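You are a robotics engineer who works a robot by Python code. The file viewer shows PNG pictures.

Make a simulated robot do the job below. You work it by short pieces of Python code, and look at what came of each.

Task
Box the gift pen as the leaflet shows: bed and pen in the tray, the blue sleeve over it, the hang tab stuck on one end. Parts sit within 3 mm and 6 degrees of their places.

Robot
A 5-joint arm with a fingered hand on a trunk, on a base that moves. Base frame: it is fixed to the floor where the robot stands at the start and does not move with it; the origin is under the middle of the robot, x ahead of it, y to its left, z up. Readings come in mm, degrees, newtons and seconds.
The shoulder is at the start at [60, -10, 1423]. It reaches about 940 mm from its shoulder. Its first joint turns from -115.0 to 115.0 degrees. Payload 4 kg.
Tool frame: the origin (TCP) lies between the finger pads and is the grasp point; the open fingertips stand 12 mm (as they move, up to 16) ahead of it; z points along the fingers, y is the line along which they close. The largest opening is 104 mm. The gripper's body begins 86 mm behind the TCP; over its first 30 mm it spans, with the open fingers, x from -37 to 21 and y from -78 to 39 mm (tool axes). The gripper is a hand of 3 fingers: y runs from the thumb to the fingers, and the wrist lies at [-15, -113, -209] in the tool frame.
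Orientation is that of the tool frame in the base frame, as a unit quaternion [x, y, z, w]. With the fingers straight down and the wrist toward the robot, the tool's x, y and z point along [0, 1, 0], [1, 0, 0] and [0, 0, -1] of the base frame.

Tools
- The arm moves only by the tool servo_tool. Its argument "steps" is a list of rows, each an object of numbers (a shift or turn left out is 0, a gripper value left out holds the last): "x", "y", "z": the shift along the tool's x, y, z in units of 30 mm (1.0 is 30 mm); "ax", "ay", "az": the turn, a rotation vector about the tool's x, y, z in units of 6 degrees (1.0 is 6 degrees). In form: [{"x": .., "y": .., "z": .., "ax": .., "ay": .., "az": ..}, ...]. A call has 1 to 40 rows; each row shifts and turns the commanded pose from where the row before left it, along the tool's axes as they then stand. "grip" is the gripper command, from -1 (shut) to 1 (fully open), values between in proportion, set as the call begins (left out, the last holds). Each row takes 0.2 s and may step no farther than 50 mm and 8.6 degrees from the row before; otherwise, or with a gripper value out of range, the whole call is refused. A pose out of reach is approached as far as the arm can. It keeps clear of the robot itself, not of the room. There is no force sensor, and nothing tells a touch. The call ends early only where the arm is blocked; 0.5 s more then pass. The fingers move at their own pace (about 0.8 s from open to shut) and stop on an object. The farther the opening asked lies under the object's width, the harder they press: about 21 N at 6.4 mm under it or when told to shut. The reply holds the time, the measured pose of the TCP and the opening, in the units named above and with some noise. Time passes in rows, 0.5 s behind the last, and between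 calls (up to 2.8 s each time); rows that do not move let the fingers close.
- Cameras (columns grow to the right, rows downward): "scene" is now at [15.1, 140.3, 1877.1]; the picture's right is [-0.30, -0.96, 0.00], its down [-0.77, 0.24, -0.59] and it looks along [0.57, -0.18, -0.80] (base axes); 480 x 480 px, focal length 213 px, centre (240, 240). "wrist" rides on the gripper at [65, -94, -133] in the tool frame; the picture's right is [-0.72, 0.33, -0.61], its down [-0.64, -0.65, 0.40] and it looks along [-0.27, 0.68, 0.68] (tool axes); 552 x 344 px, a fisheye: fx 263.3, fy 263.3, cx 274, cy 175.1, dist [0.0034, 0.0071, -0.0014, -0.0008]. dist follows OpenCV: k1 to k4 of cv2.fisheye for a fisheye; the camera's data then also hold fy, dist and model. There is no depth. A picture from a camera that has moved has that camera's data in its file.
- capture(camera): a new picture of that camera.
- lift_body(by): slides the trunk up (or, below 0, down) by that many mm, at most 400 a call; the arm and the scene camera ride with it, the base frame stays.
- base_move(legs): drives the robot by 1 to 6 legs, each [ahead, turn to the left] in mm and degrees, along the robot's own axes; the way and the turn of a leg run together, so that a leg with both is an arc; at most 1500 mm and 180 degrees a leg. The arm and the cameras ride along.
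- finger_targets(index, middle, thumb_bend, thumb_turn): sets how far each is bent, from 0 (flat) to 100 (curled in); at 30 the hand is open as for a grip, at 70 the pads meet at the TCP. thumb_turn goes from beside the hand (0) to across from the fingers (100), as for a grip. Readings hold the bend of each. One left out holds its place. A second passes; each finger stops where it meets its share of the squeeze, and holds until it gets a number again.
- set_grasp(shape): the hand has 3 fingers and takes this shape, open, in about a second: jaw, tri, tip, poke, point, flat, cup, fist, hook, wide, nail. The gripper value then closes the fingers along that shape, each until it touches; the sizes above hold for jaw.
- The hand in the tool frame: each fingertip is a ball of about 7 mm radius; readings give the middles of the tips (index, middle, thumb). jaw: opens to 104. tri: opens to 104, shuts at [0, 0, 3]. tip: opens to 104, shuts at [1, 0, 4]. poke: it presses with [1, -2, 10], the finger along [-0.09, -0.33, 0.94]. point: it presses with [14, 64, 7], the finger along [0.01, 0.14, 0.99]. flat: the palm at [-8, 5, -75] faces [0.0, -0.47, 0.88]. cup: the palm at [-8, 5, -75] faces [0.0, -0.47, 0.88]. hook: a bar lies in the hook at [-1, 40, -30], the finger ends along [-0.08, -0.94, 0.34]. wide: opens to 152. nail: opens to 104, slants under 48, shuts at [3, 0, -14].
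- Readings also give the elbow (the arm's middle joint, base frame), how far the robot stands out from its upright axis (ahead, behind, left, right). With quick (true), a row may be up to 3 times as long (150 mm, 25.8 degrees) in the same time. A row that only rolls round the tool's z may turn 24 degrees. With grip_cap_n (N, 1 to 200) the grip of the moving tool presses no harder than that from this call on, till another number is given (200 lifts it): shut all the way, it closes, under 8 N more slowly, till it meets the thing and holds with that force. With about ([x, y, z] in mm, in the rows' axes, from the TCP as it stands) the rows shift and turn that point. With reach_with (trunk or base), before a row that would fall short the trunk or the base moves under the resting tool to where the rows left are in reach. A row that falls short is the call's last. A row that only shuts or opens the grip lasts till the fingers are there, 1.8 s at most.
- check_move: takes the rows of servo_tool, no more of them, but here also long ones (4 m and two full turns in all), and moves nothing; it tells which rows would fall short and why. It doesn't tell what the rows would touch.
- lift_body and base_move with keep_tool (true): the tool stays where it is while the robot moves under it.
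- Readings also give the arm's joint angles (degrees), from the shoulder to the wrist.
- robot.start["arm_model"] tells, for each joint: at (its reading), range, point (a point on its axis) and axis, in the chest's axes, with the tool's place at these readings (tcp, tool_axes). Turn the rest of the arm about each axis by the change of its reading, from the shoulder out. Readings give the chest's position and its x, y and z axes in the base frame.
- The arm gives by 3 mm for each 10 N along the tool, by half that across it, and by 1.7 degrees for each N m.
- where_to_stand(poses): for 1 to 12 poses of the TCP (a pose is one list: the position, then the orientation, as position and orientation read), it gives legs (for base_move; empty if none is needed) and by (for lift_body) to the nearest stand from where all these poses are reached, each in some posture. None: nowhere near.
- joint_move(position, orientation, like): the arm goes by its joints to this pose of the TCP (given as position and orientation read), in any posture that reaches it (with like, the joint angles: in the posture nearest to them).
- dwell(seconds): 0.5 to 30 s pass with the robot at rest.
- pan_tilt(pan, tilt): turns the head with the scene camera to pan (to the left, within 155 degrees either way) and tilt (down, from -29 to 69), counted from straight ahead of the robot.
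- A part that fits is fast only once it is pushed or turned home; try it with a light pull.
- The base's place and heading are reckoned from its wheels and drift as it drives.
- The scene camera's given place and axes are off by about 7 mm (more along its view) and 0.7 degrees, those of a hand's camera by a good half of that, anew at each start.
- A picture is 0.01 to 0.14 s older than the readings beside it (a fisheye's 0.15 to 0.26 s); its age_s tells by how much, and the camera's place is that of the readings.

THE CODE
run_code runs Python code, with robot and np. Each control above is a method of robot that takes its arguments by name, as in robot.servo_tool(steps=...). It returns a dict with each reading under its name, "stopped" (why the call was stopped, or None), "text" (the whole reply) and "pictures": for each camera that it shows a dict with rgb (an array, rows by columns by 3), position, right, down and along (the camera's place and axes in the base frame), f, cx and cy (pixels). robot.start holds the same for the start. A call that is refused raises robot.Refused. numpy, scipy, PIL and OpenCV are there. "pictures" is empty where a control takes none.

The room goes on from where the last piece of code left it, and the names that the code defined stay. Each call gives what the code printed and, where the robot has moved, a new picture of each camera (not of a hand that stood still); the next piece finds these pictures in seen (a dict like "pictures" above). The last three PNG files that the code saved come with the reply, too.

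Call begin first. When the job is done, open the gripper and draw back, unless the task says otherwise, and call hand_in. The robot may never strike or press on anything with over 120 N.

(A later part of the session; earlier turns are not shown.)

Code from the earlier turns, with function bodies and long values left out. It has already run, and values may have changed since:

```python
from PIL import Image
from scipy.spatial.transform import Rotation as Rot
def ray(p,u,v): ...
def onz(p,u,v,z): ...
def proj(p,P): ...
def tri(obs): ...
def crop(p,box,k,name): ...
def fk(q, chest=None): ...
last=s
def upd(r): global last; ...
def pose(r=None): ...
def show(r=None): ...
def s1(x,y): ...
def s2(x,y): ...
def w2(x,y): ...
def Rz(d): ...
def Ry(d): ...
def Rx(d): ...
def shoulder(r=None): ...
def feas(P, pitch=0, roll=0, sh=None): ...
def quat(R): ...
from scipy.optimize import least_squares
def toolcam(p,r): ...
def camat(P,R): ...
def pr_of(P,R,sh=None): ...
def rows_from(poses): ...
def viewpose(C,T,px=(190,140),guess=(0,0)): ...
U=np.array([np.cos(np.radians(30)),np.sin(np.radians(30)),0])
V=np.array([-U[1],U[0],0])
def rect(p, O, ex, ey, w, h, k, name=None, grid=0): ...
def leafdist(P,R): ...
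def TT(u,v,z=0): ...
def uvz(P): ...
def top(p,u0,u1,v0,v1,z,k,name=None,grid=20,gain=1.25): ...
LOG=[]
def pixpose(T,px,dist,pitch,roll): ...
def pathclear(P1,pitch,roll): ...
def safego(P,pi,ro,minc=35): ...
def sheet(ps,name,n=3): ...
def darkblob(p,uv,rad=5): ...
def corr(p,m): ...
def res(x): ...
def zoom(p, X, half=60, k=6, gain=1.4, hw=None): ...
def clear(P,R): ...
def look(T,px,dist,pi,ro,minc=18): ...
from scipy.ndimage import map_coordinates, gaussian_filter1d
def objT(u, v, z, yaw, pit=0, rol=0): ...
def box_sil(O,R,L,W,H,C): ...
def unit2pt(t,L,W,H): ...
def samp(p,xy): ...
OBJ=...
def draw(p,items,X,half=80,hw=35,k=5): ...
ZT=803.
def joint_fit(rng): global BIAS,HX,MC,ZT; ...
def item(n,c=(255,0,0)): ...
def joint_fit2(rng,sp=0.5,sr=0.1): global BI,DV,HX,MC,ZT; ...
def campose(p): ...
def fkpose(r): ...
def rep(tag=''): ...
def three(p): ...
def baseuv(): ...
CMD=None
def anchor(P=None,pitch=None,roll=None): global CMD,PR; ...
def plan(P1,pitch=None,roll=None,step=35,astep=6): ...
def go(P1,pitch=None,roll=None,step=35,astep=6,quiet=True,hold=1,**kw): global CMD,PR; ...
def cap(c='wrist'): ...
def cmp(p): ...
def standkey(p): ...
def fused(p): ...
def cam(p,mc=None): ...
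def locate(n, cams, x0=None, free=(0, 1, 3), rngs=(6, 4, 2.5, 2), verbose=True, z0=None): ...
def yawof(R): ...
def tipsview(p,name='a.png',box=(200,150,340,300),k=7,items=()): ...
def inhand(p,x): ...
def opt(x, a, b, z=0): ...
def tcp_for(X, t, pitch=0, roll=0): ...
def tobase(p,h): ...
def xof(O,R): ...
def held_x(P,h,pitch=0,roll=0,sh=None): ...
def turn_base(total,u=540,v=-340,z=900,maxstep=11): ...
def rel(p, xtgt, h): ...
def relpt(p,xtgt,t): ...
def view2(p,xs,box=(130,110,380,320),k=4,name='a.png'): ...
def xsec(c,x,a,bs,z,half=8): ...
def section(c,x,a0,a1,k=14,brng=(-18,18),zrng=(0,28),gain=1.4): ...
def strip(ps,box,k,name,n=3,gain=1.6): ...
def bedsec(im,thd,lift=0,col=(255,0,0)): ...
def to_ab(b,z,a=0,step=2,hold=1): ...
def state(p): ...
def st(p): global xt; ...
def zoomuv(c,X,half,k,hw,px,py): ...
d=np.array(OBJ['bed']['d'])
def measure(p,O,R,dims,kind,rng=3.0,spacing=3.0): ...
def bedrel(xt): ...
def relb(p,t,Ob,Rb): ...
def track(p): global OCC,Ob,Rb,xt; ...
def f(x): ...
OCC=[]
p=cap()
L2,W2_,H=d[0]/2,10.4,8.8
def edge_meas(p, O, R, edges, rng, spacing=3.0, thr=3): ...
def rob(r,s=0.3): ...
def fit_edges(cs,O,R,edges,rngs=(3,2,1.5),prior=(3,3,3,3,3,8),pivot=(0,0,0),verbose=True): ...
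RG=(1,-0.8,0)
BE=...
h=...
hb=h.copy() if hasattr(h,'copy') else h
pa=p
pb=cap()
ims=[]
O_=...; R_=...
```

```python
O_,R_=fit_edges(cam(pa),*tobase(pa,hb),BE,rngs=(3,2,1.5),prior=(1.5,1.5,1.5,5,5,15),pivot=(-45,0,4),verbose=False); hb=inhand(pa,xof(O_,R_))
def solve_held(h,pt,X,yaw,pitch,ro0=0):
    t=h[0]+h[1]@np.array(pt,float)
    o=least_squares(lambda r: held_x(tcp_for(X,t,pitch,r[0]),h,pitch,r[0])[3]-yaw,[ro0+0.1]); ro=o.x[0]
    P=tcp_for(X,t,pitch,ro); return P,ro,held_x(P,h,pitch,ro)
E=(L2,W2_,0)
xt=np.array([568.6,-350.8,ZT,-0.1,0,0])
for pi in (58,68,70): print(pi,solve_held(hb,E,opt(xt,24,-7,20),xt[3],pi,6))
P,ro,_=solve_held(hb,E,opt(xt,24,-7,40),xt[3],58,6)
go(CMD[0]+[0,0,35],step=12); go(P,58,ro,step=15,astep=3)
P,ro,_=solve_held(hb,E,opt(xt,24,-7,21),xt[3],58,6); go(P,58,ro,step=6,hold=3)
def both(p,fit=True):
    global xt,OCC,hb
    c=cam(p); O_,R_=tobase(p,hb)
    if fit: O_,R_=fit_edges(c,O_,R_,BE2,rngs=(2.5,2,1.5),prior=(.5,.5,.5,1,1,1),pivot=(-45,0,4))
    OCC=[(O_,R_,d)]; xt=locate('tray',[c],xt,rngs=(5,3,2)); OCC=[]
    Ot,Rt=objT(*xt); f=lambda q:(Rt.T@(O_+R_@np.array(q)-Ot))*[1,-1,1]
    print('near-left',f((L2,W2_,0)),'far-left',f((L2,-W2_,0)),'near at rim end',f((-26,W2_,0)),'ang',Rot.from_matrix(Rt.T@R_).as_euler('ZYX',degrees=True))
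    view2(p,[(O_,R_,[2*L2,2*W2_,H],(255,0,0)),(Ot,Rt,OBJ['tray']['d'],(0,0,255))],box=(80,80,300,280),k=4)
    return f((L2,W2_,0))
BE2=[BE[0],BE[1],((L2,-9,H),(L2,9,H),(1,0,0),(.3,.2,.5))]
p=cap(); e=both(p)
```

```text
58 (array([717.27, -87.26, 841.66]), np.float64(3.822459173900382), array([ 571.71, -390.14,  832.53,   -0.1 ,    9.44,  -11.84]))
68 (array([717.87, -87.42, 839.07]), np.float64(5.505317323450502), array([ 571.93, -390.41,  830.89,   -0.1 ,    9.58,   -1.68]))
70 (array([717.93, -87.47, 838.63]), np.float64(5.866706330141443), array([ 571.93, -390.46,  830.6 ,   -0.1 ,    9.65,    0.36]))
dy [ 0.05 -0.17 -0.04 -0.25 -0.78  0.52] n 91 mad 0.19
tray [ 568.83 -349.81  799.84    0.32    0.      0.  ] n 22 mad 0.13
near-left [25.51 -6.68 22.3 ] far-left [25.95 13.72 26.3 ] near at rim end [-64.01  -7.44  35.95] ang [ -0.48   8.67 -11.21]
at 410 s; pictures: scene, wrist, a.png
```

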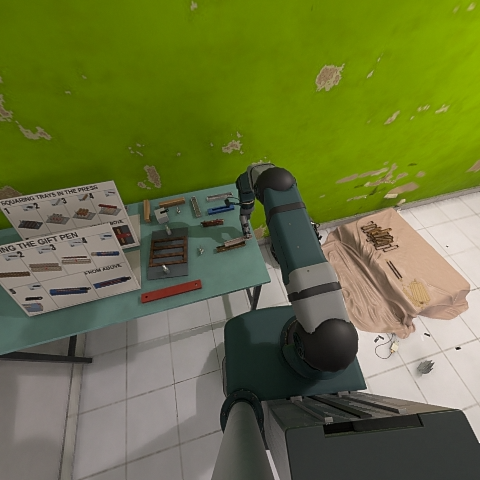

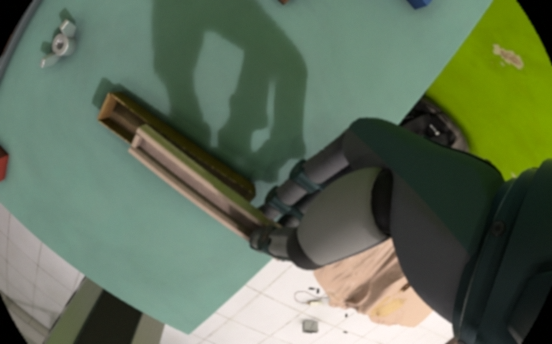

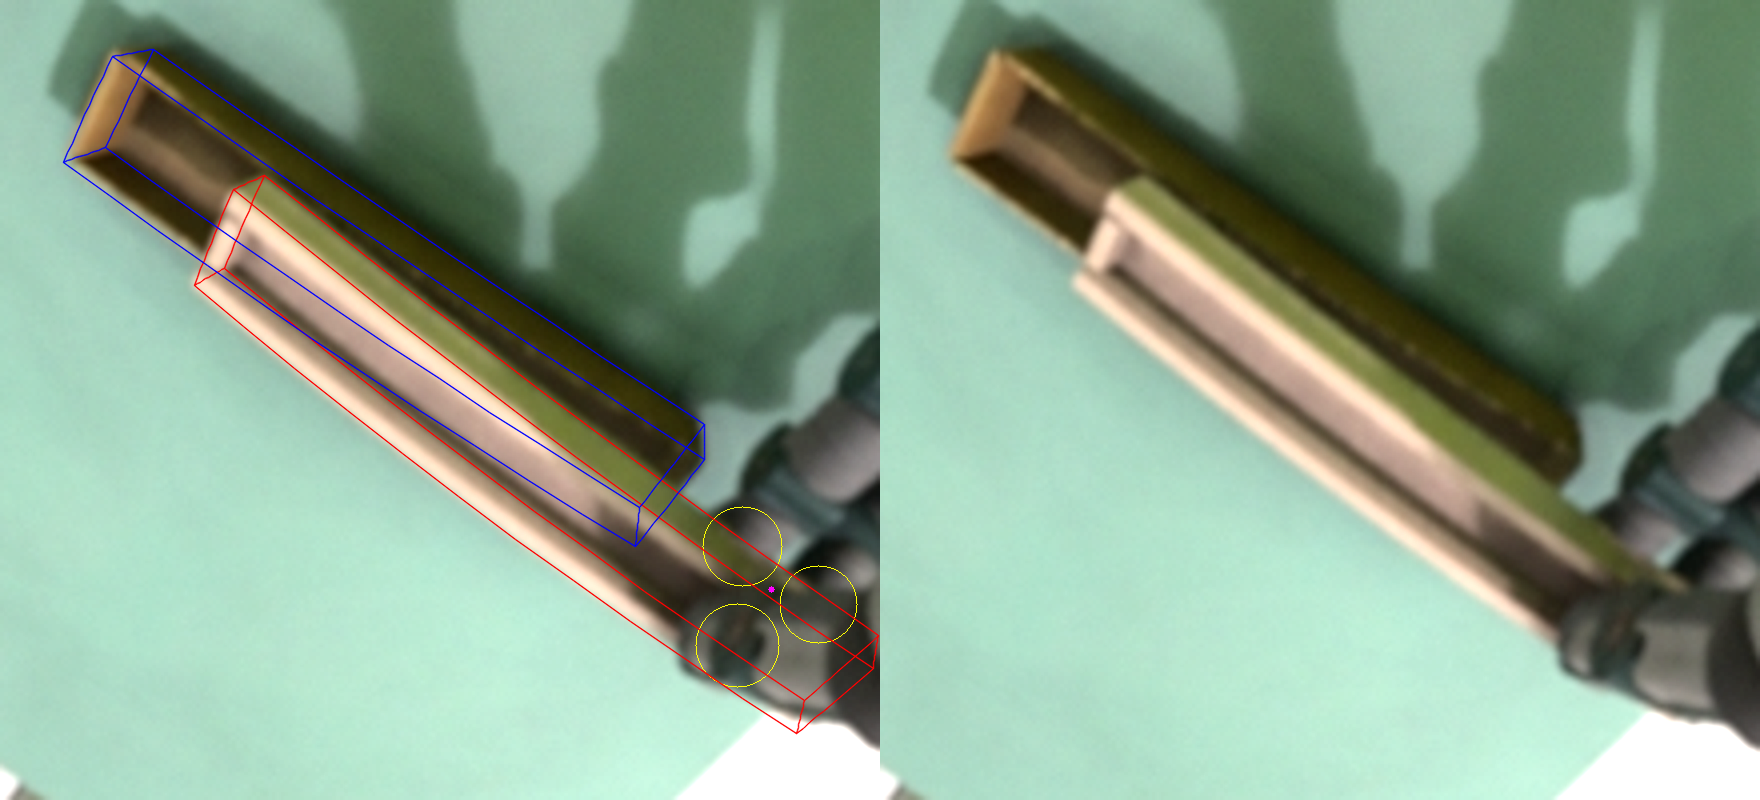

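```python
TL,TW,TH=OBJ['tray']['d']/[2,2,1]; TW=11.6
TE=[((-64,-TW,0),(62,-TW,0),(0,0,-1),(0,-.5,-.5)),((30,TW,TH),(64,TW,TH),(0,1,0),RG),((TL,-10,TH),(TL,10,TH),(1,0,0),RG)]
def both(p,fit=True,name='a.png'):
    global xt,hb
    c=cam(p); O_,R_=tobase(p,hb)
    if fit: O_,R_=fit_edges(c,O_,R_,BE2,rngs=(2.5,2,1.5),prior=(.5,.5,.5,1,1,1),pivot=(-45,0,4),verbose=False)
    Ot,Rt=fit_edges(c,*objT(*xt),TE,rngs=(5,3,2),prior=(10,10,.01,5,.01,.01),verbose=False); xt=xof(Ot,Rt); xt[2]=ZT; xt[4:]=0
    f=lambda q:(Rt.T@(O_+R_@np.array(q)-Ot))*[1,-1,1]
    print('tray',xt[[0,1,3]],'near-left',f((L2,W2_,0)),'far-left',f((L2,-W2_,0)),'near at end',f((-26,W2_,0)),'ang',Rot.from_matrix(Rt.T@R_).as_euler('ZYX',degrees=True))
    if name: view2(p,[(O_,R_,[2*L2,2*W2_,H],(255,0,0)),(Ot,Rt,OBJ['tray']['d'],(0,0,255))],box=(80,80,300,280),k=4,name=name)
    return f((L2,W2_,0))
e=both(p)
go(CMD[0]-[0,0,8.4]-1.0*V,step=3,hold=2); p=cap(); e=both(p); QS=[p]
for i in range(3):
    step=min(3,max(1.0,e[1]+10.8))
    go(CMD[0]-step*U,step=1.5,hold=2); p=cap(); e=both(p); QS.append(p)
    if e[1]<-10.2: break
strip(QS,(85,80,185,180),5,'b.png',4)
```

```text
tray [ 571.71 -349.47    0.56] near-left [25.23 -9.47 22.3 ] far-left [25.58 10.94 26.3 ] near at end [-64.29 -10.59  35.95] ang [ -0.72   8.67 -11.21]
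tray [ 572.44 -349.12   -1.13] near-left [ 23.19 -11.45  14.03] far-left [24.11  8.95 18.02] near at end [-66.35 -10.04  27.47] ang [  0.9    8.54 -11.21]
tray [ 572.2  -349.57   -0.61] near-left [ 23.56 -11.53  13.68] far-left [24.29  8.87 17.69] near at end [-66.   -10.97  27.12] ang [  0.36   8.53 -11.25]
at 412 s; pictures: scene, wrist, a.png, b.png
```

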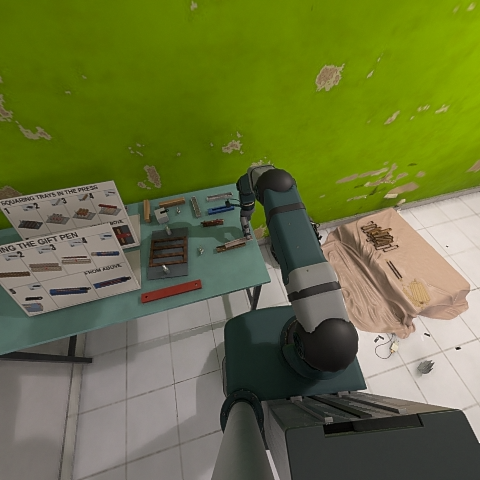

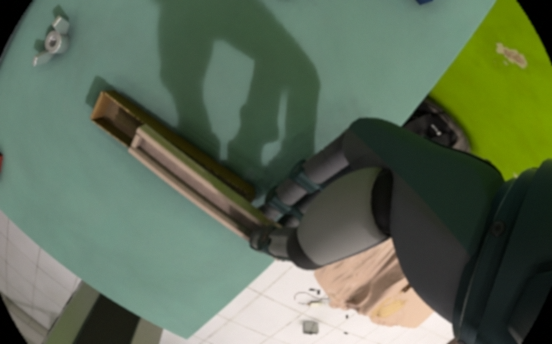

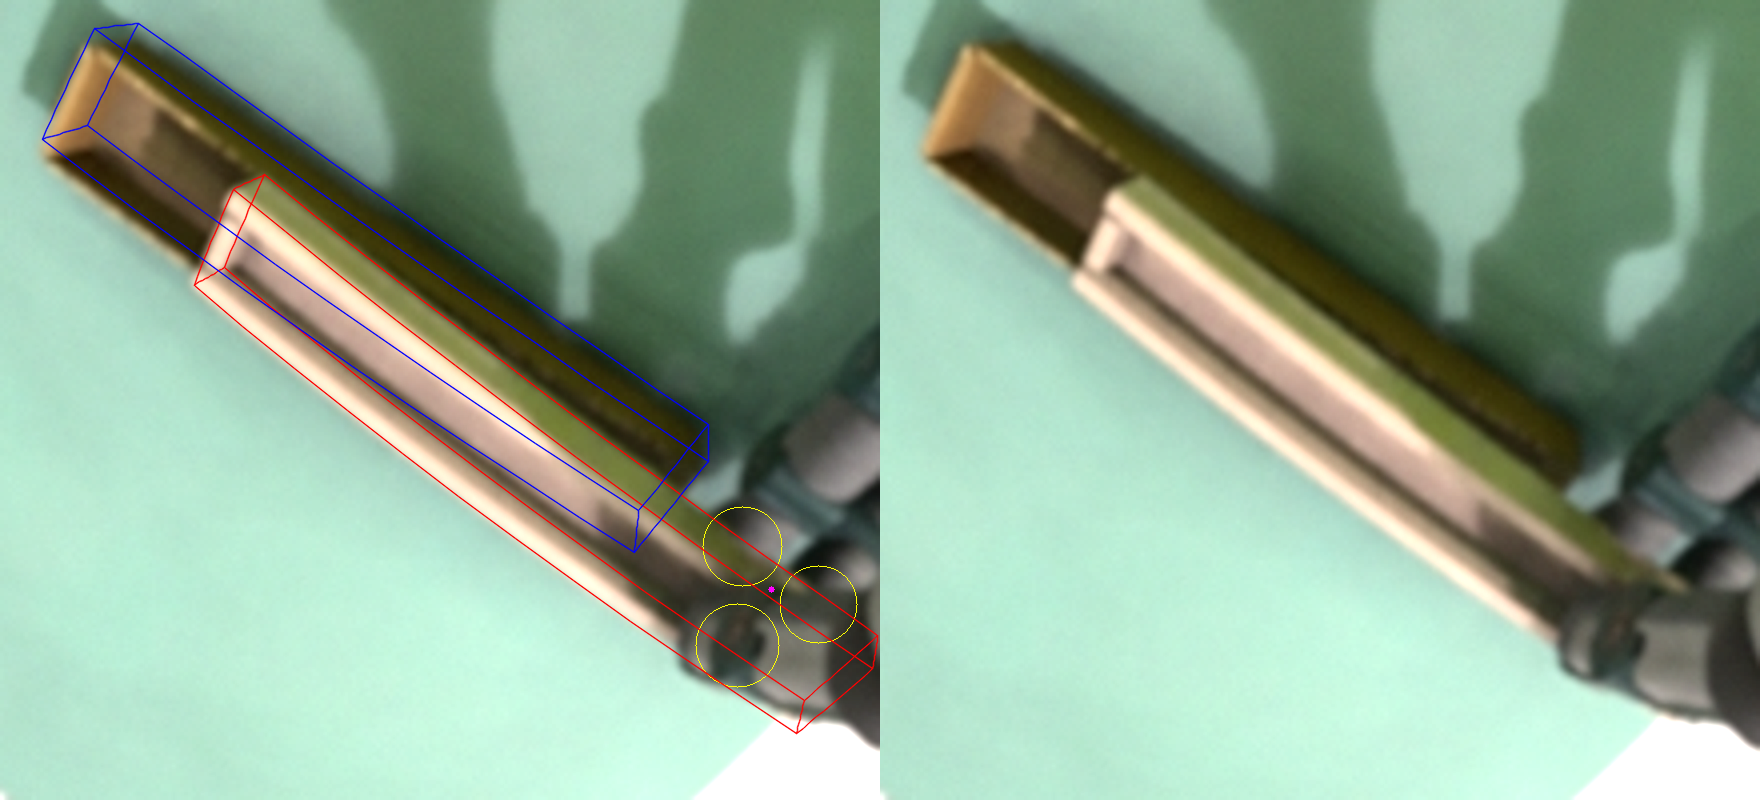

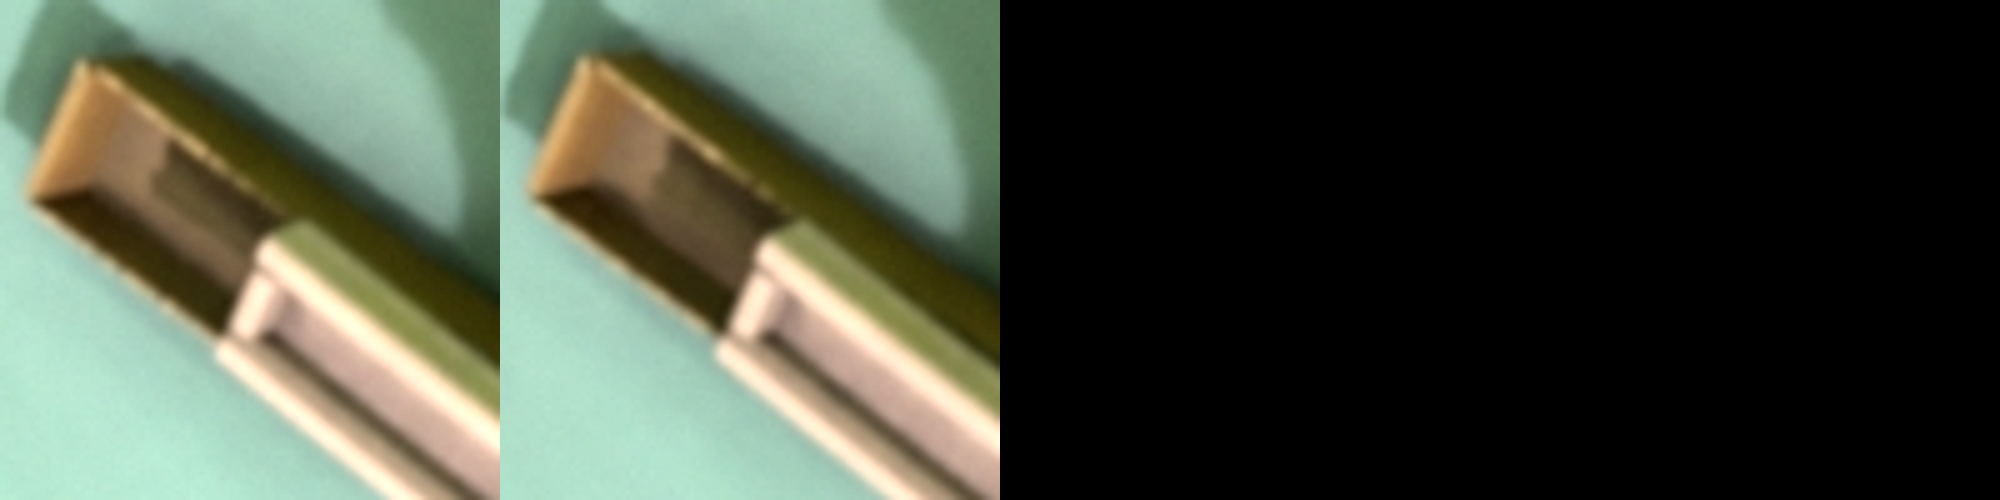

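```python
TE=[((-64,-TW,0),(62,-TW,0),(0,0,-1),(1,0,-1)),((28,TW,TH),(64,TW,TH),(0,1,0),RG),((TL,-10,TH),(TL,10,TH),(1,0,0),RG)]
for q in LOG[-3:]:
    xt=np.array([568.8,-349.8,ZT,0.2,0,0]); e=both(q)
```

```text
tray [ 569.32 -349.38   -0.12] near-left [25.17 -7.4  22.28] far-left [25.77 13.   26.28] near at end [-64.35  -7.47  35.93] ang [ -0.04   8.67 -11.21]
tray [ 569.11 -349.23    0.  ] near-left [23.55 -7.71 13.93] far-left [24.07 12.7  17.92] near at end [-66.    -8.08  27.37] ang [ -0.24   8.54 -11.21]
tray [ 569.42 -349.62    0.  ] near-left [23.73 -8.49 13.68] far-left [24.24 11.91 17.69] near at end [-65.83  -8.89  27.12] ang [ -0.25   8.53 -11.25]
at 412 s; pictures: a.png
```

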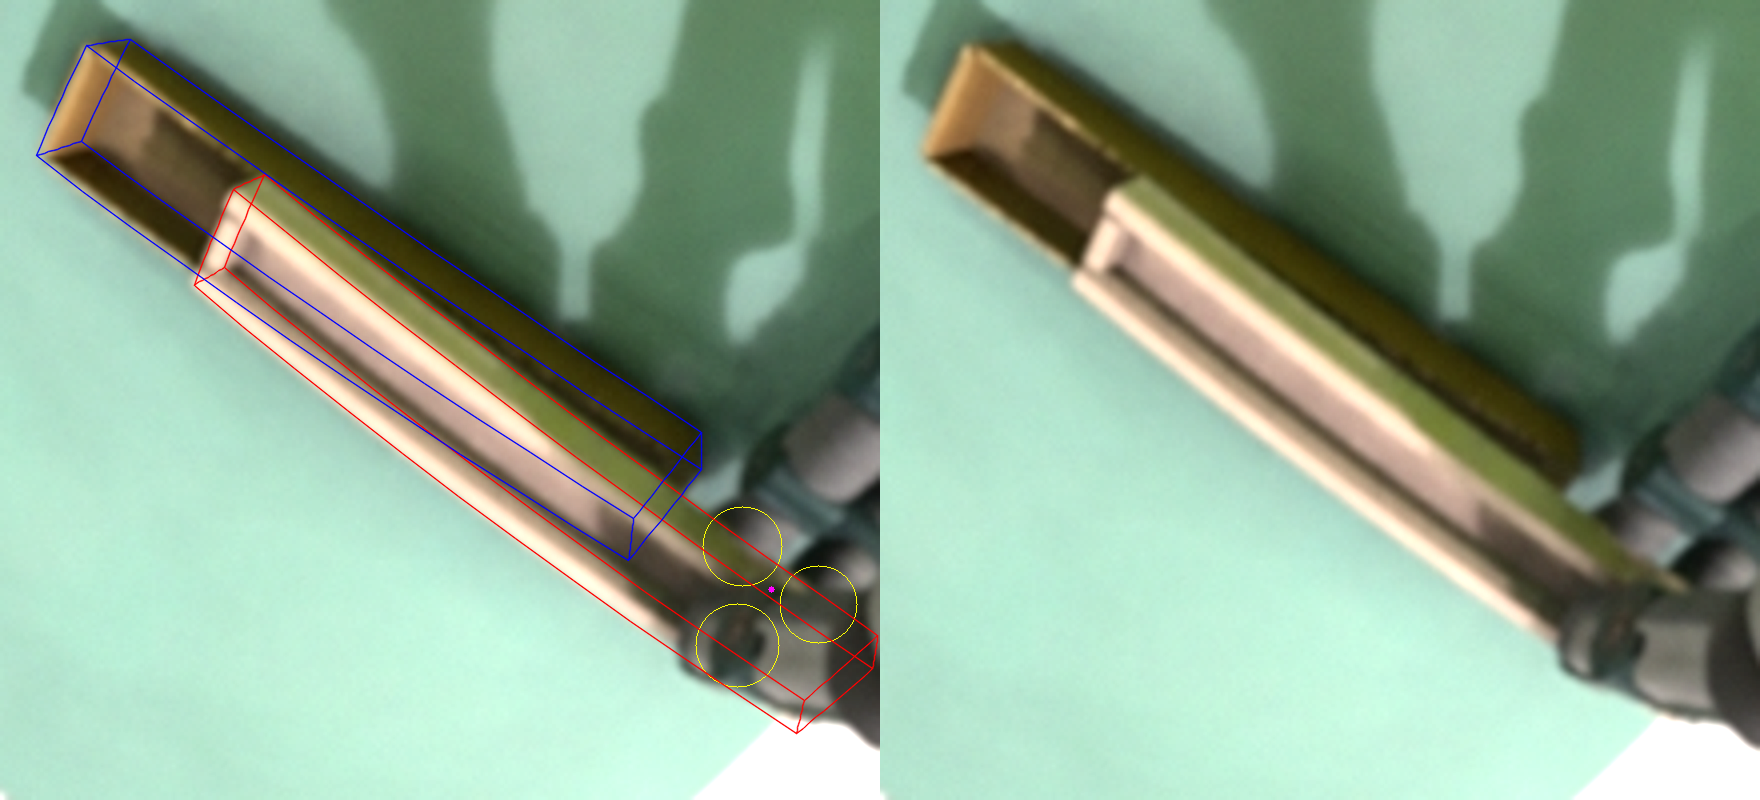

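```python
QS=[]
for i in range(3):
    go(CMD[0]-1.1*U,step=1.5,hold=2); p=cap(); e=both(p); QS.append(p)
strip(QS,(85,80,185,180),5,'b.png',3)
```

```text
tray [ 569.44 -349.67   -0.02] near-left [23.78 -8.58 13.62] far-left [24.3  11.82 17.63] near at end [-65.78  -8.95  27.05] ang [ -0.23   8.53 -11.25]
tray [ 568.4  -349.49    0.  ] near-left [23.48 -9.67 13.18] far-left [23.99 10.74 17.19] near at end [-66.07 -10.07  26.63] ang [ -0.26   8.55 -11.26]
tray [ 568.99 -349.57    0.1 ] near-left [ 23.64 -10.59  13.54] far-left [24.14  9.83 17.5 ] near at end [-65.93 -10.98  26.86] ang [ -0.26   8.46 -11.11]
at 414 s; pictures: scene, wrist, a.png, b.png
```

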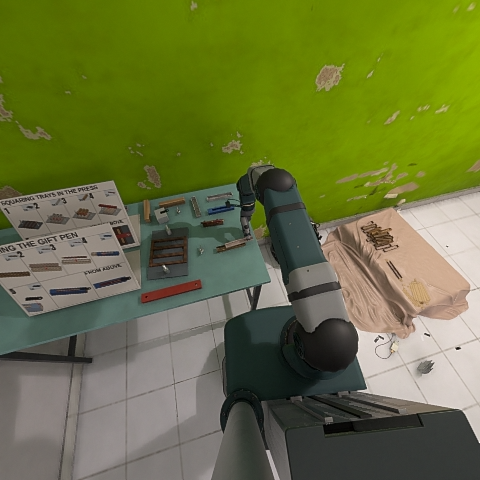

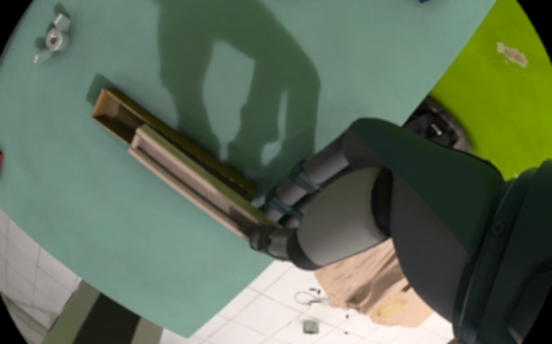

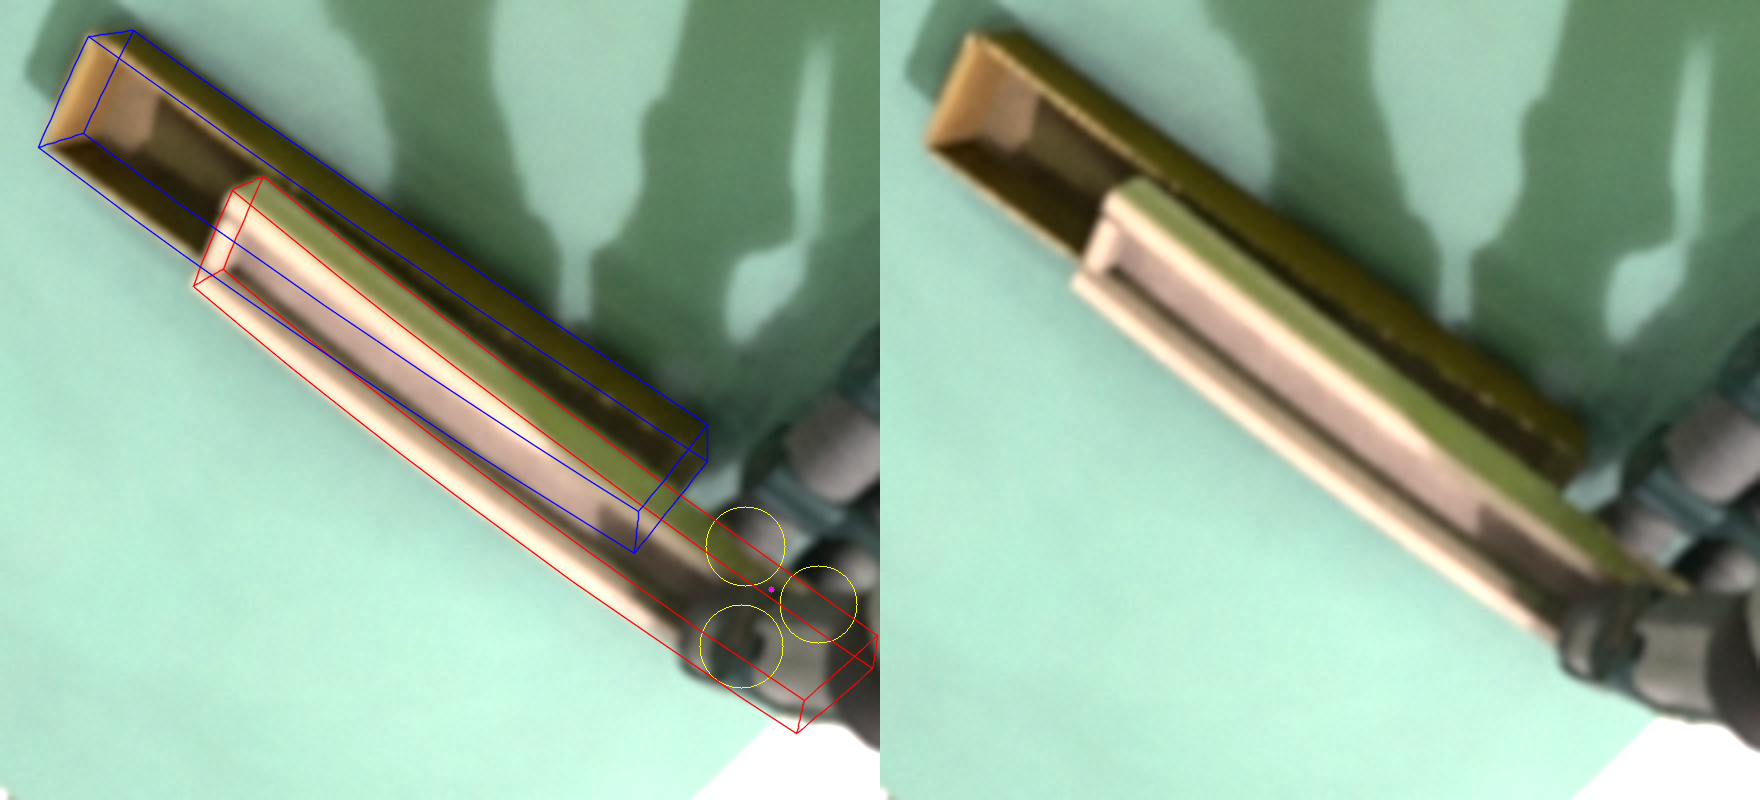

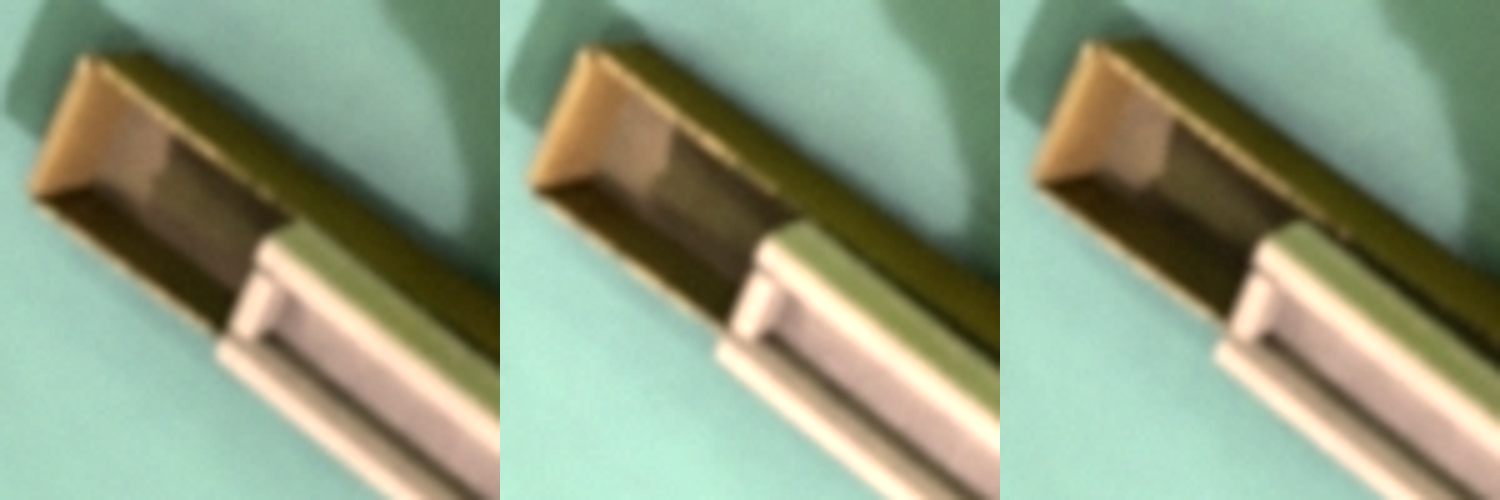

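```python
tE=hb[0]+hb[1]@np.array(E); XE=CMD[0]+CMD[1]@tE; yaw0=held_x(CMD[0],hb,*PR)[3]
QS=[]
for pi,du,dz in [(58,1.0,0),(61,1.3,0),(64,1.5,0),(69,1.6,-0.5)]:
    P,ro,_=solve_held(hb,E,XE-du*U+[0,0,dz],yaw0,pi,PR[1]); go(P,pi,ro,astep=1.2,step=2,hold=2); p=cap(); e=both(p); QS.append(p)
strip(QS,(85,80,185,180),4,'b.png',4)
```

```text
tray [ 568.62 -351.05    0.12] near-left [ 24.73 -13.12  14.65] far-left [25.28  7.3  18.58] near at end [-64.92 -13.17  27.44] ang [ -0.04   8.11 -10.99]
tray [ 569.47 -349.64    0.02] near-left [ 23.8  -13.91  14.09] far-left [24.34  6.64 17.2 ] near at end [-65.83 -13.53  27.04] ang [ 0.25  8.23 -8.69]
tray [ 568.96 -349.41    0.05] near-left [ 24.07 -12.1   13.97] far-left [24.32  8.6  16.03] near at end [-65.54 -12.31  27.09] ang [-0.13  8.33 -5.72]
tray [ 569.24 -350.26    0.06] near-left [ 23.62 -13.84  14.03] far-left [23.64  6.96 14.25] near at end [-65.97 -13.89  27.2 ] ang [-0.03  8.36 -0.62]
at 419 s; pictures: scene, wrist, a.png, b.png
```

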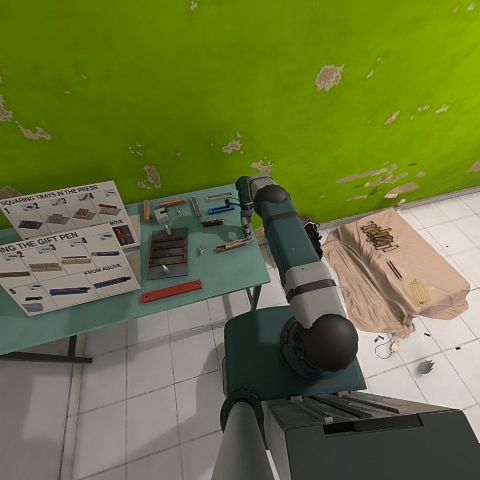

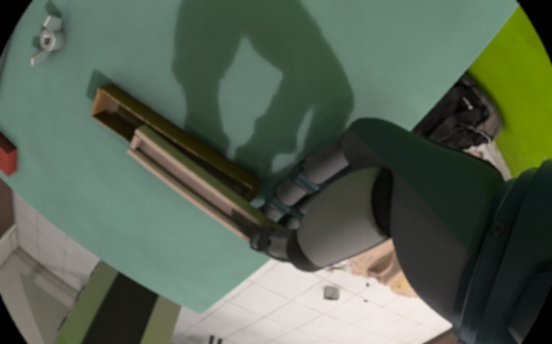

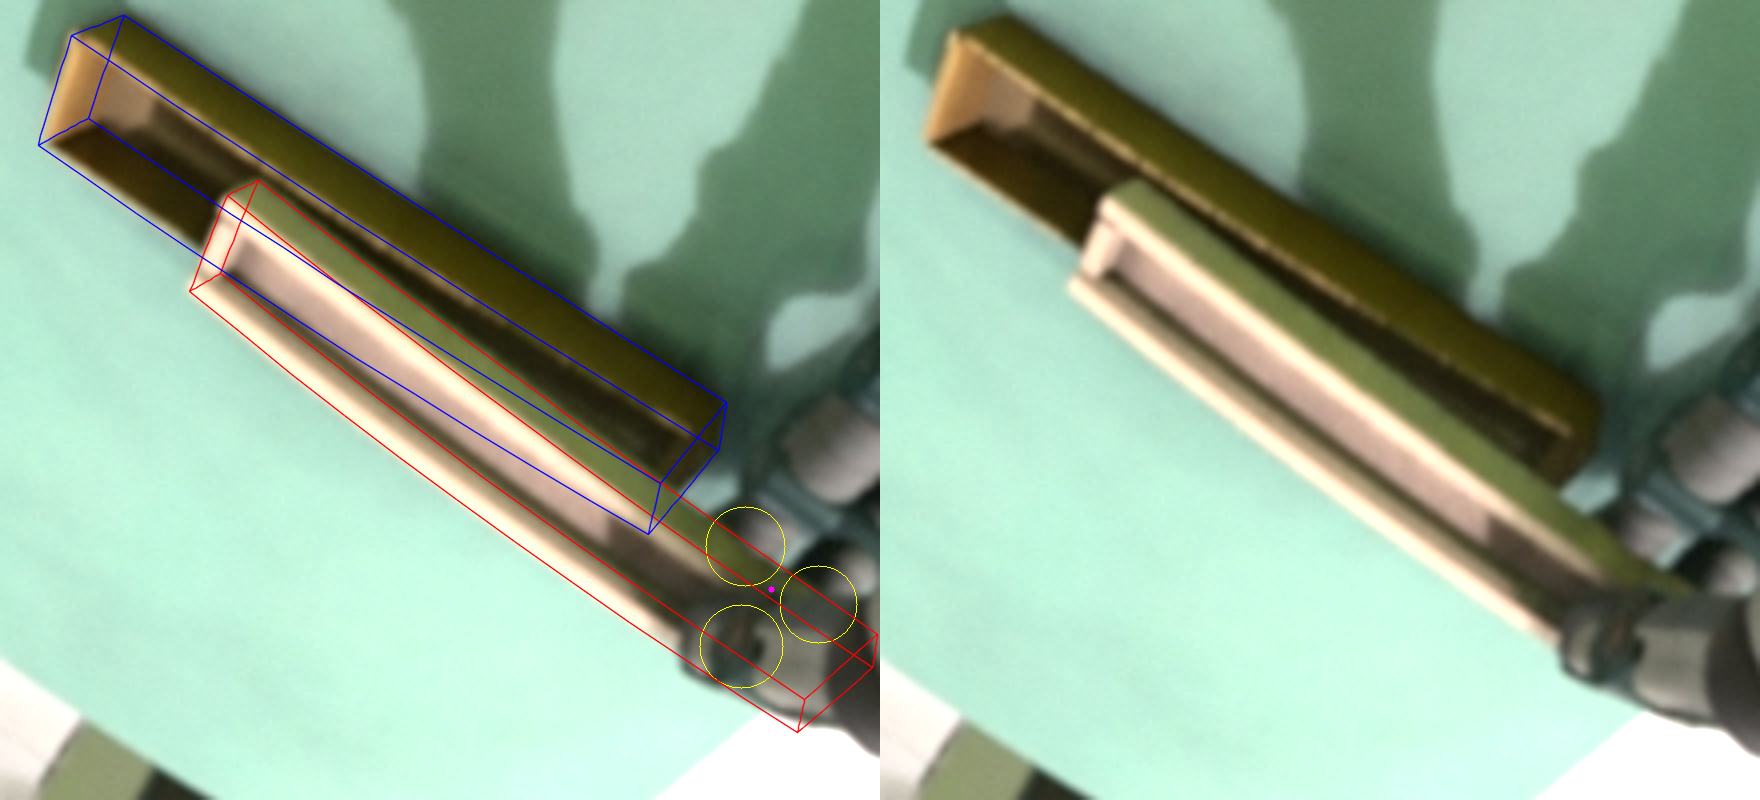

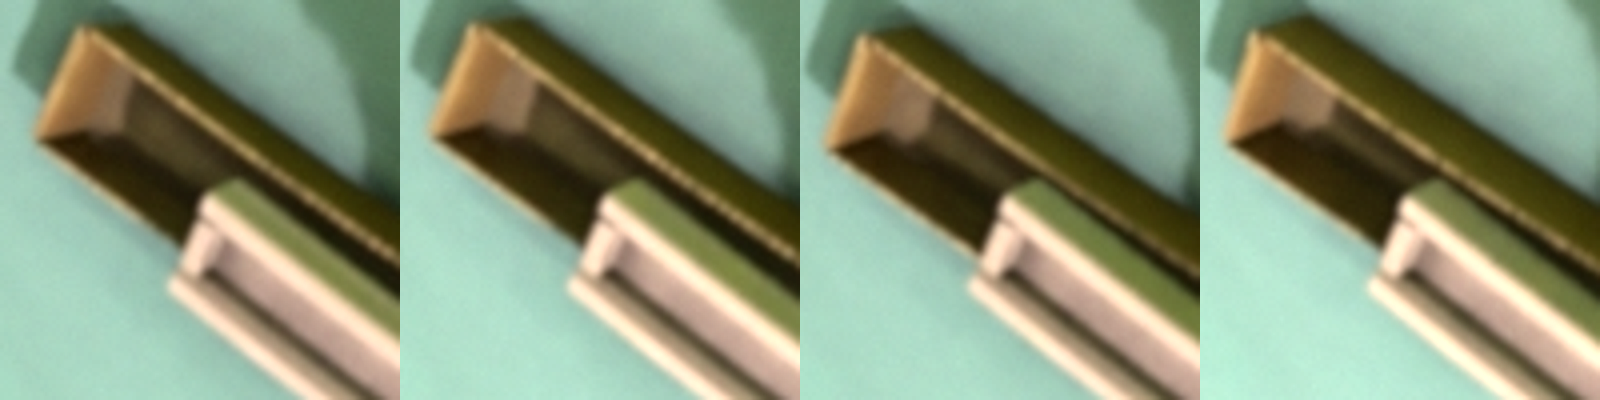

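```python
ims=[]
for q in (LOG[-10],LOG[-9],LOG[-5],LOG[-1]):
    e=both(q,name=None); ims.append(top(cam(q),550,590,-335,-255,ZT+1,8,grid=5,gain=2.2))
    O_,R_=fit_edges(cam(q),*tobase(q,hb),BE2,rngs=(2.5,2,1.5),prior=(.5,.5,.5,1,1,1),pivot=(-45,0,4),verbose=False); print('   top corners',uvz(O_+R_@[L2,W2_,H]),uvz(O_+R_@[L2,-W2_,H]))
Image.fromarray(np.vstack([np.hstack(ims[:2]),np.hstack(ims[2:])])).save('a.png')
print(uvz(fused(pa)[0]),uvz(fused(pb)[0]))
```

```text
tray [ 569.23 -349.37   -0.12] near-left [25.13 -7.37 22.38] far-left [25.72 13.03 26.37] near at end [-64.4   -7.44  36.03] ang [ -0.04   8.67 -11.21]
   top corners [ 560.2  -322.93  830.75] [ 580.61 -322.37  834.75]
tray [ 569.02 -349.22    0.01] near-left [23.5  -7.67 14.02] far-left [24.02 12.73 18.02] near at end [-66.05  -8.05  27.47] ang [ -0.24   8.54 -11.21]
   top corners [ 559.64 -324.43  822.4 ] [ 580.05 -323.92  826.4 ]
tray [ 568.93 -349.55    0.1 ] near-left [ 23.58 -10.54  13.65] far-left [24.08  9.87 17.62] near at end [-65.99 -10.94  26.97] ang [ -0.26   8.46 -11.11]
   top corners [ 556.66 -324.71  822.03] [ 577.07 -324.17  826.  ]
tray [ 569.24 -350.26    0.06] near-left [ 23.62 -13.84  14.03] far-left [23.64  6.96 14.25] near at end [-65.97 -13.89  27.2 ] ang [-0.03  8.36 -0.62]
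   top corners [ 555.28 -325.37  822.57] [ 576.08 -325.33  822.8 ]
[ 505.6  -408.92  853.51] [ 505.27 -408.24  832.25]
at 419 s; pictures: a.png
```

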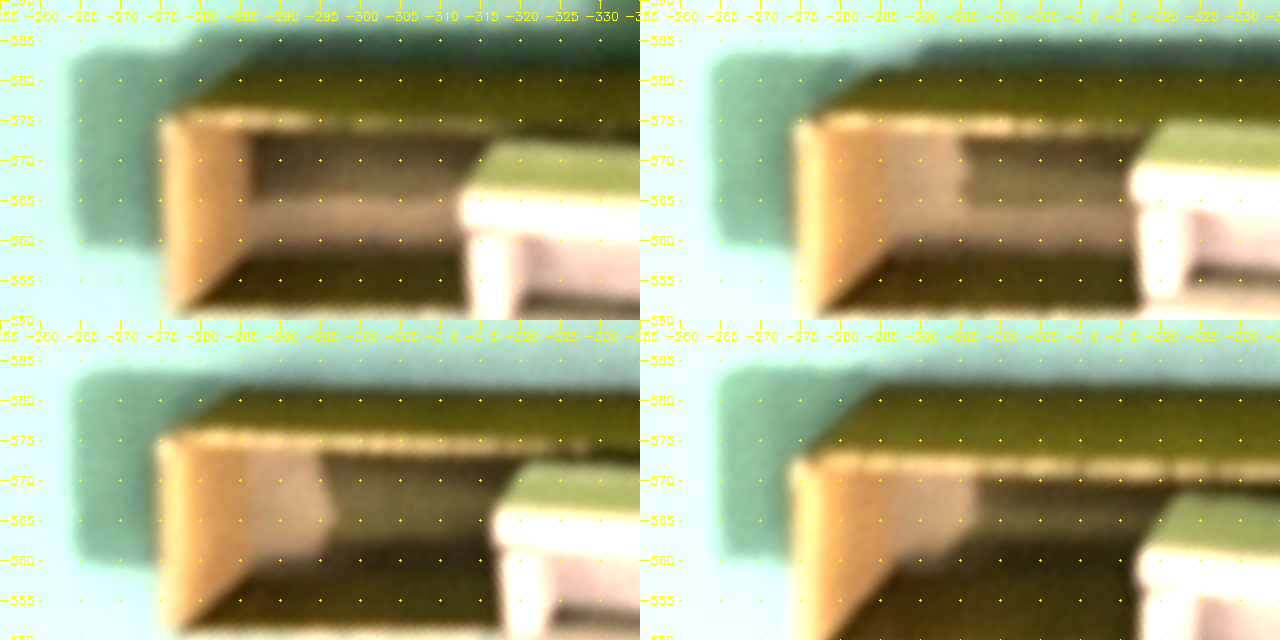

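```python
OBJ['tray']['d']=np.array([133.4,23.4,15.2]); TH=15.2; TW=11.7
TE=[((-64,-TW,0),(62,-TW,0),(0,0,-1),(1,0,-1)),((28,TW,TH),(64,TW,TH),(0,1,0),RG),((TL,-10,TH),(TL,10,TH),(1,0,0),RG)]
go(CMD[0]+[0,0,6],step=3)
XE2=XE+4.5*U+[0,0,5]
P,ro,_=solve_held(hb,E,XE2,yaw0,55,PR[1]); go(P,55,ro,astep=2,step=3,hold=2); p=cap(); e=both(p)
O_,R_=fit_edges(cam(p),*tobase(p,hb),BE2,rngs=(2.5,2,1.5),prior=(.5,.5,.5,1,1,1),pivot=(-45,0,4),verbose=False); hb=inhand(p,xof(O_,R_)); tE=hb[0]+hb[1]@np.array(E)
go(CMD[0]+(-7.5-e[1])*U+[0,0,11.0-e[2]],step=2,hold=2); p=cap(); e=both(p); QS=[p]
for i in range(3):
    go(CMD[0]-1.3*U,step=1.5,hold=2); p=cap(); e=both(p); QS.append(p)
strip(QS,(85,80,185,180),4,'b.png',4)
```

```text
tray [ 568.78 -348.96   -0.07] near-left [23.19 -8.75 17.04] far-left [24.32 11.33 22.35] near at end [-66.13  -7.7   31.91] ang [  0.68   9.45 -15.01]
tray [ 568.59 -348.54    0.05] near-left [22.82 -7.3  11.73] far-left [23.89 12.78 17.04] near at end [-66.53  -6.42  26.46] ang [  0.56   9.36 -14.98]
tray [ 569.12 -348.9     0.06] near-left [23.44 -8.43 11.25] far-left [24.52 11.66 16.54] near at end [-65.9   -7.53  26.03] ang [  0.58   9.39 -14.93]
tray [ 569.2  -349.33    0.09] near-left [ 23.42 -10.55  14.18] far-left [24.5   9.54 19.47] near at end [-66.23  -9.09  26.89] ang [  0.94   8.07 -14.88]
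tray [ 569.11 -348.95    0.19] near-left [ 23.99 -11.5   13.9 ] far-left [25.05  8.58 19.2 ] near at end [-65.67 -10.12  26.57] ang [  0.88   8.04 -14.93]
at 426 s; pictures: scene, wrist, a.png, b.png
```

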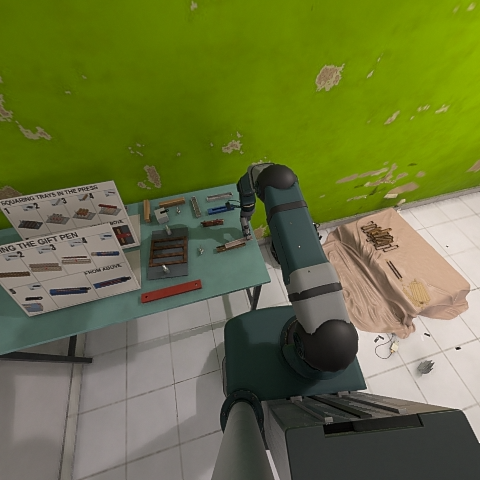

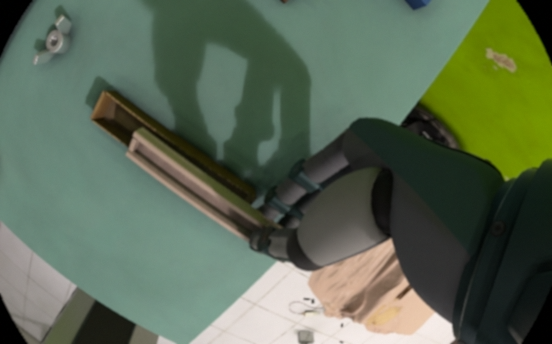

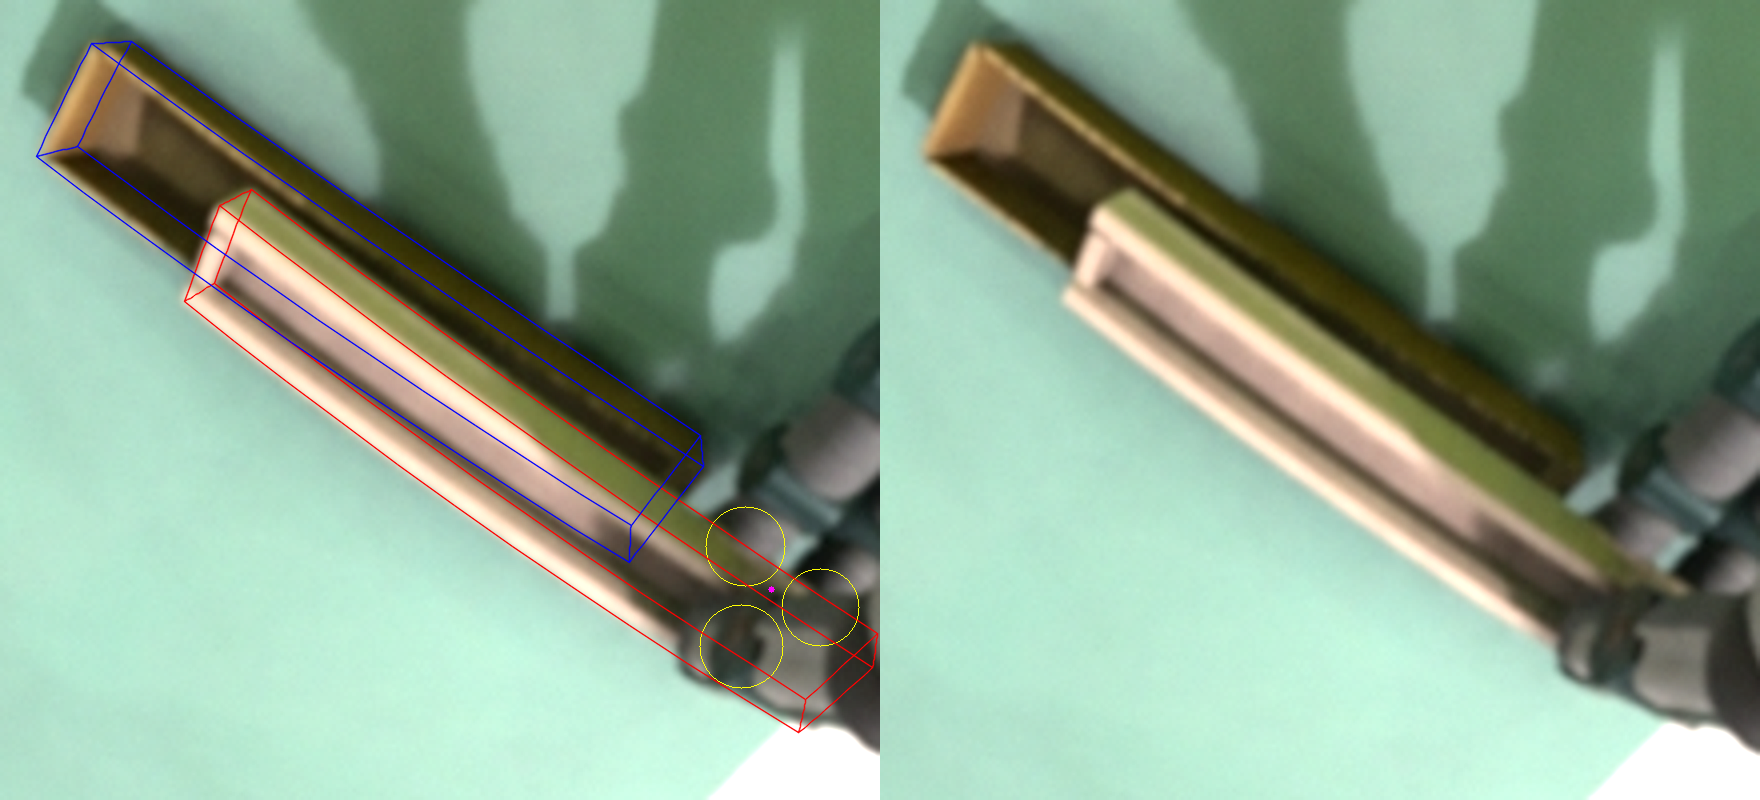

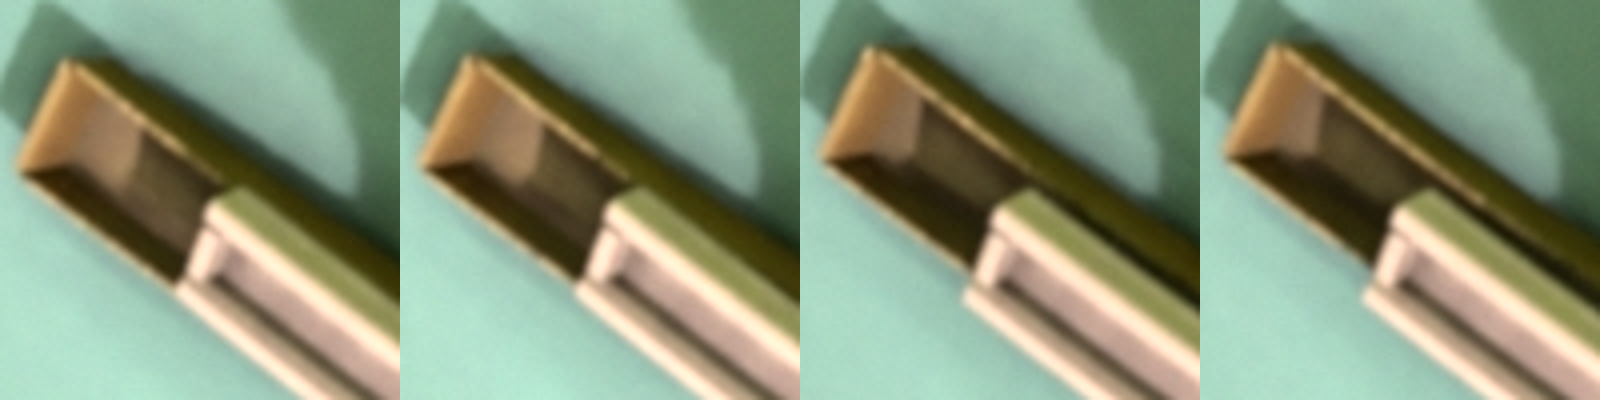

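```python
for q in LOG[-16:]: r=q['reading']; print(r['t'],r['finger_gap'],r['fingertips'],r['bend'],uvz(fused(q)[0]-q['cmd'][0]))
a,b=QS[1]['rgb'].astype(float),QS[2]['rgb'].astype(float); b*=a.mean()/b.mean()
df=np.clip(128+3*(b-a),0,255).astype(np.uint8)
Image.fromarray(df).crop((80,70,380,300)).resize((1200,920),Image.BICUBIC).save('a.png')
```

```text
406.1 0.0 [[5.8, 6.9, 5.1], [-11.5, 6.3, 3.2], [-0.1, -10.8, 3.3]] [69.0, 70.0, 69.0, 100.0] [ 0.27  1.69 -0.75]
410.3 0.1 [[5.8, 6.9, 5.1], [-11.5, 6.3, 3.2], [-0.1, -10.8, 3.3]] [69.0, 70.0, 68.0, 100.0] [ 0.04  2.1  -0.16]
411.4 0.1 [[5.8, 6.9, 5.1], [-11.5, 6.3, 3.2], [-0.1, -10.8, 3.3]] [69.0, 70.0, 68.0, 100.0] [-0.66  1.53 -0.37]
412.1 0.1 [[5.8, 6.9, 5.1], [-11.5, 6.3, 3.2], [-0.1, -10.8, 3.3]] [69.0, 70.0, 68.0, 100.0] [-0.17  1.31 -0.61]
412.8 0.1 [[5.8, 6.9, 5.1], [-11.5, 6.3, 3.2], [-0.1, -10.8, 3.3]] [69.0, 70.0, 68.0, 100.0] [ 0.91  1.29 -0.61]
413.6 0.1 [[5.8, 6.9, 5.1], [-11.5, 6.3, 3.2], [-0.1, -10.8, 3.3]] [69.0, 70.0, 68.0, 100.0] [-0.14  1.21 -1.07]
414.3 1.3 [[6.1, 6.1, 3.3], [-11.5, 6.3, 3.2], [-0.5, -10.9, 2.6]] [69.0, 70.0, 67.0, 100.0] [ 0.82  1.23 -0.94]
415.3 1.4 [[6.1, 6.1, 3.3], [-11.5, 6.3, 3.2], [-0.5, -10.9, 2.6]] [69.0, 70.0, 67.0, 100.0] [-0.54  0.78 -0.57]
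416.4 1.4 [[6.1, 6.1, 3.3], [-11.5, 6.3, 3.2], [-0.5, -10.9, 2.6]] [69.0, 70.0, 67.0, 100.0] [ 0.09  1.31 -0.74]
417.5 1.4 [[6.1, 6.1, 3.3], [-11.5, 6.3, 3.2], [-0.5, -10.9, 2.6]] [69.0, 70.0, 67.0, 100.0] [ 0.91  1.71 -0.72]
419.3 1.4 [[6.1, 6.1, 3.3], [-11.5, 6.3, 3.2], [-0.5, -10.9, 2.6]] [69.0, 70.0, 67.0, 100.0] [-0.27  0.45 -0.36]
422.1 0.8 [[6.1, 6.1, 3.3], [-11.5, 6.3, 3.2], [-0.5, -10.9, 2.6]] [69.0, 70.0, 68.0, 100.0] [-0.36  2.3  -0.47]
423.4 0.8 [[6.1, 6.1, 3.3], [-11.5, 6.3, 3.2], [-0.5, -10.9, 2.6]] [69.0, 70.0, 68.0, 100.0] [-0.39  2.41  0.1 ]
424.1 0.8 [[6.1, 6.1, 3.3], [-11.5, 6.3, 3.2], [-0.5, -10.9, 2.6]] [70.0, 70.0, 68.0, 100.0] [ 0.32  2.66 -0.35]
424.8 1.4 [[6.1, 6.1, 3.3], [-12.1, 6.0, 3.0], [-0.5, -10.9, 2.6]] [70.0, 70.0, 68.0, 100.0] [ 0.35  1.39 -0.05]
425.5 1.4 [[6.1, 6.1, 3.3], [-12.1, 6.0, 3.0], [-0.5, -10.9, 2.6]] [70.0, 70.0, 68.0, 100.0] [ 0.64  2.35 -0.34]
at 426 s; pictures: a.png
```

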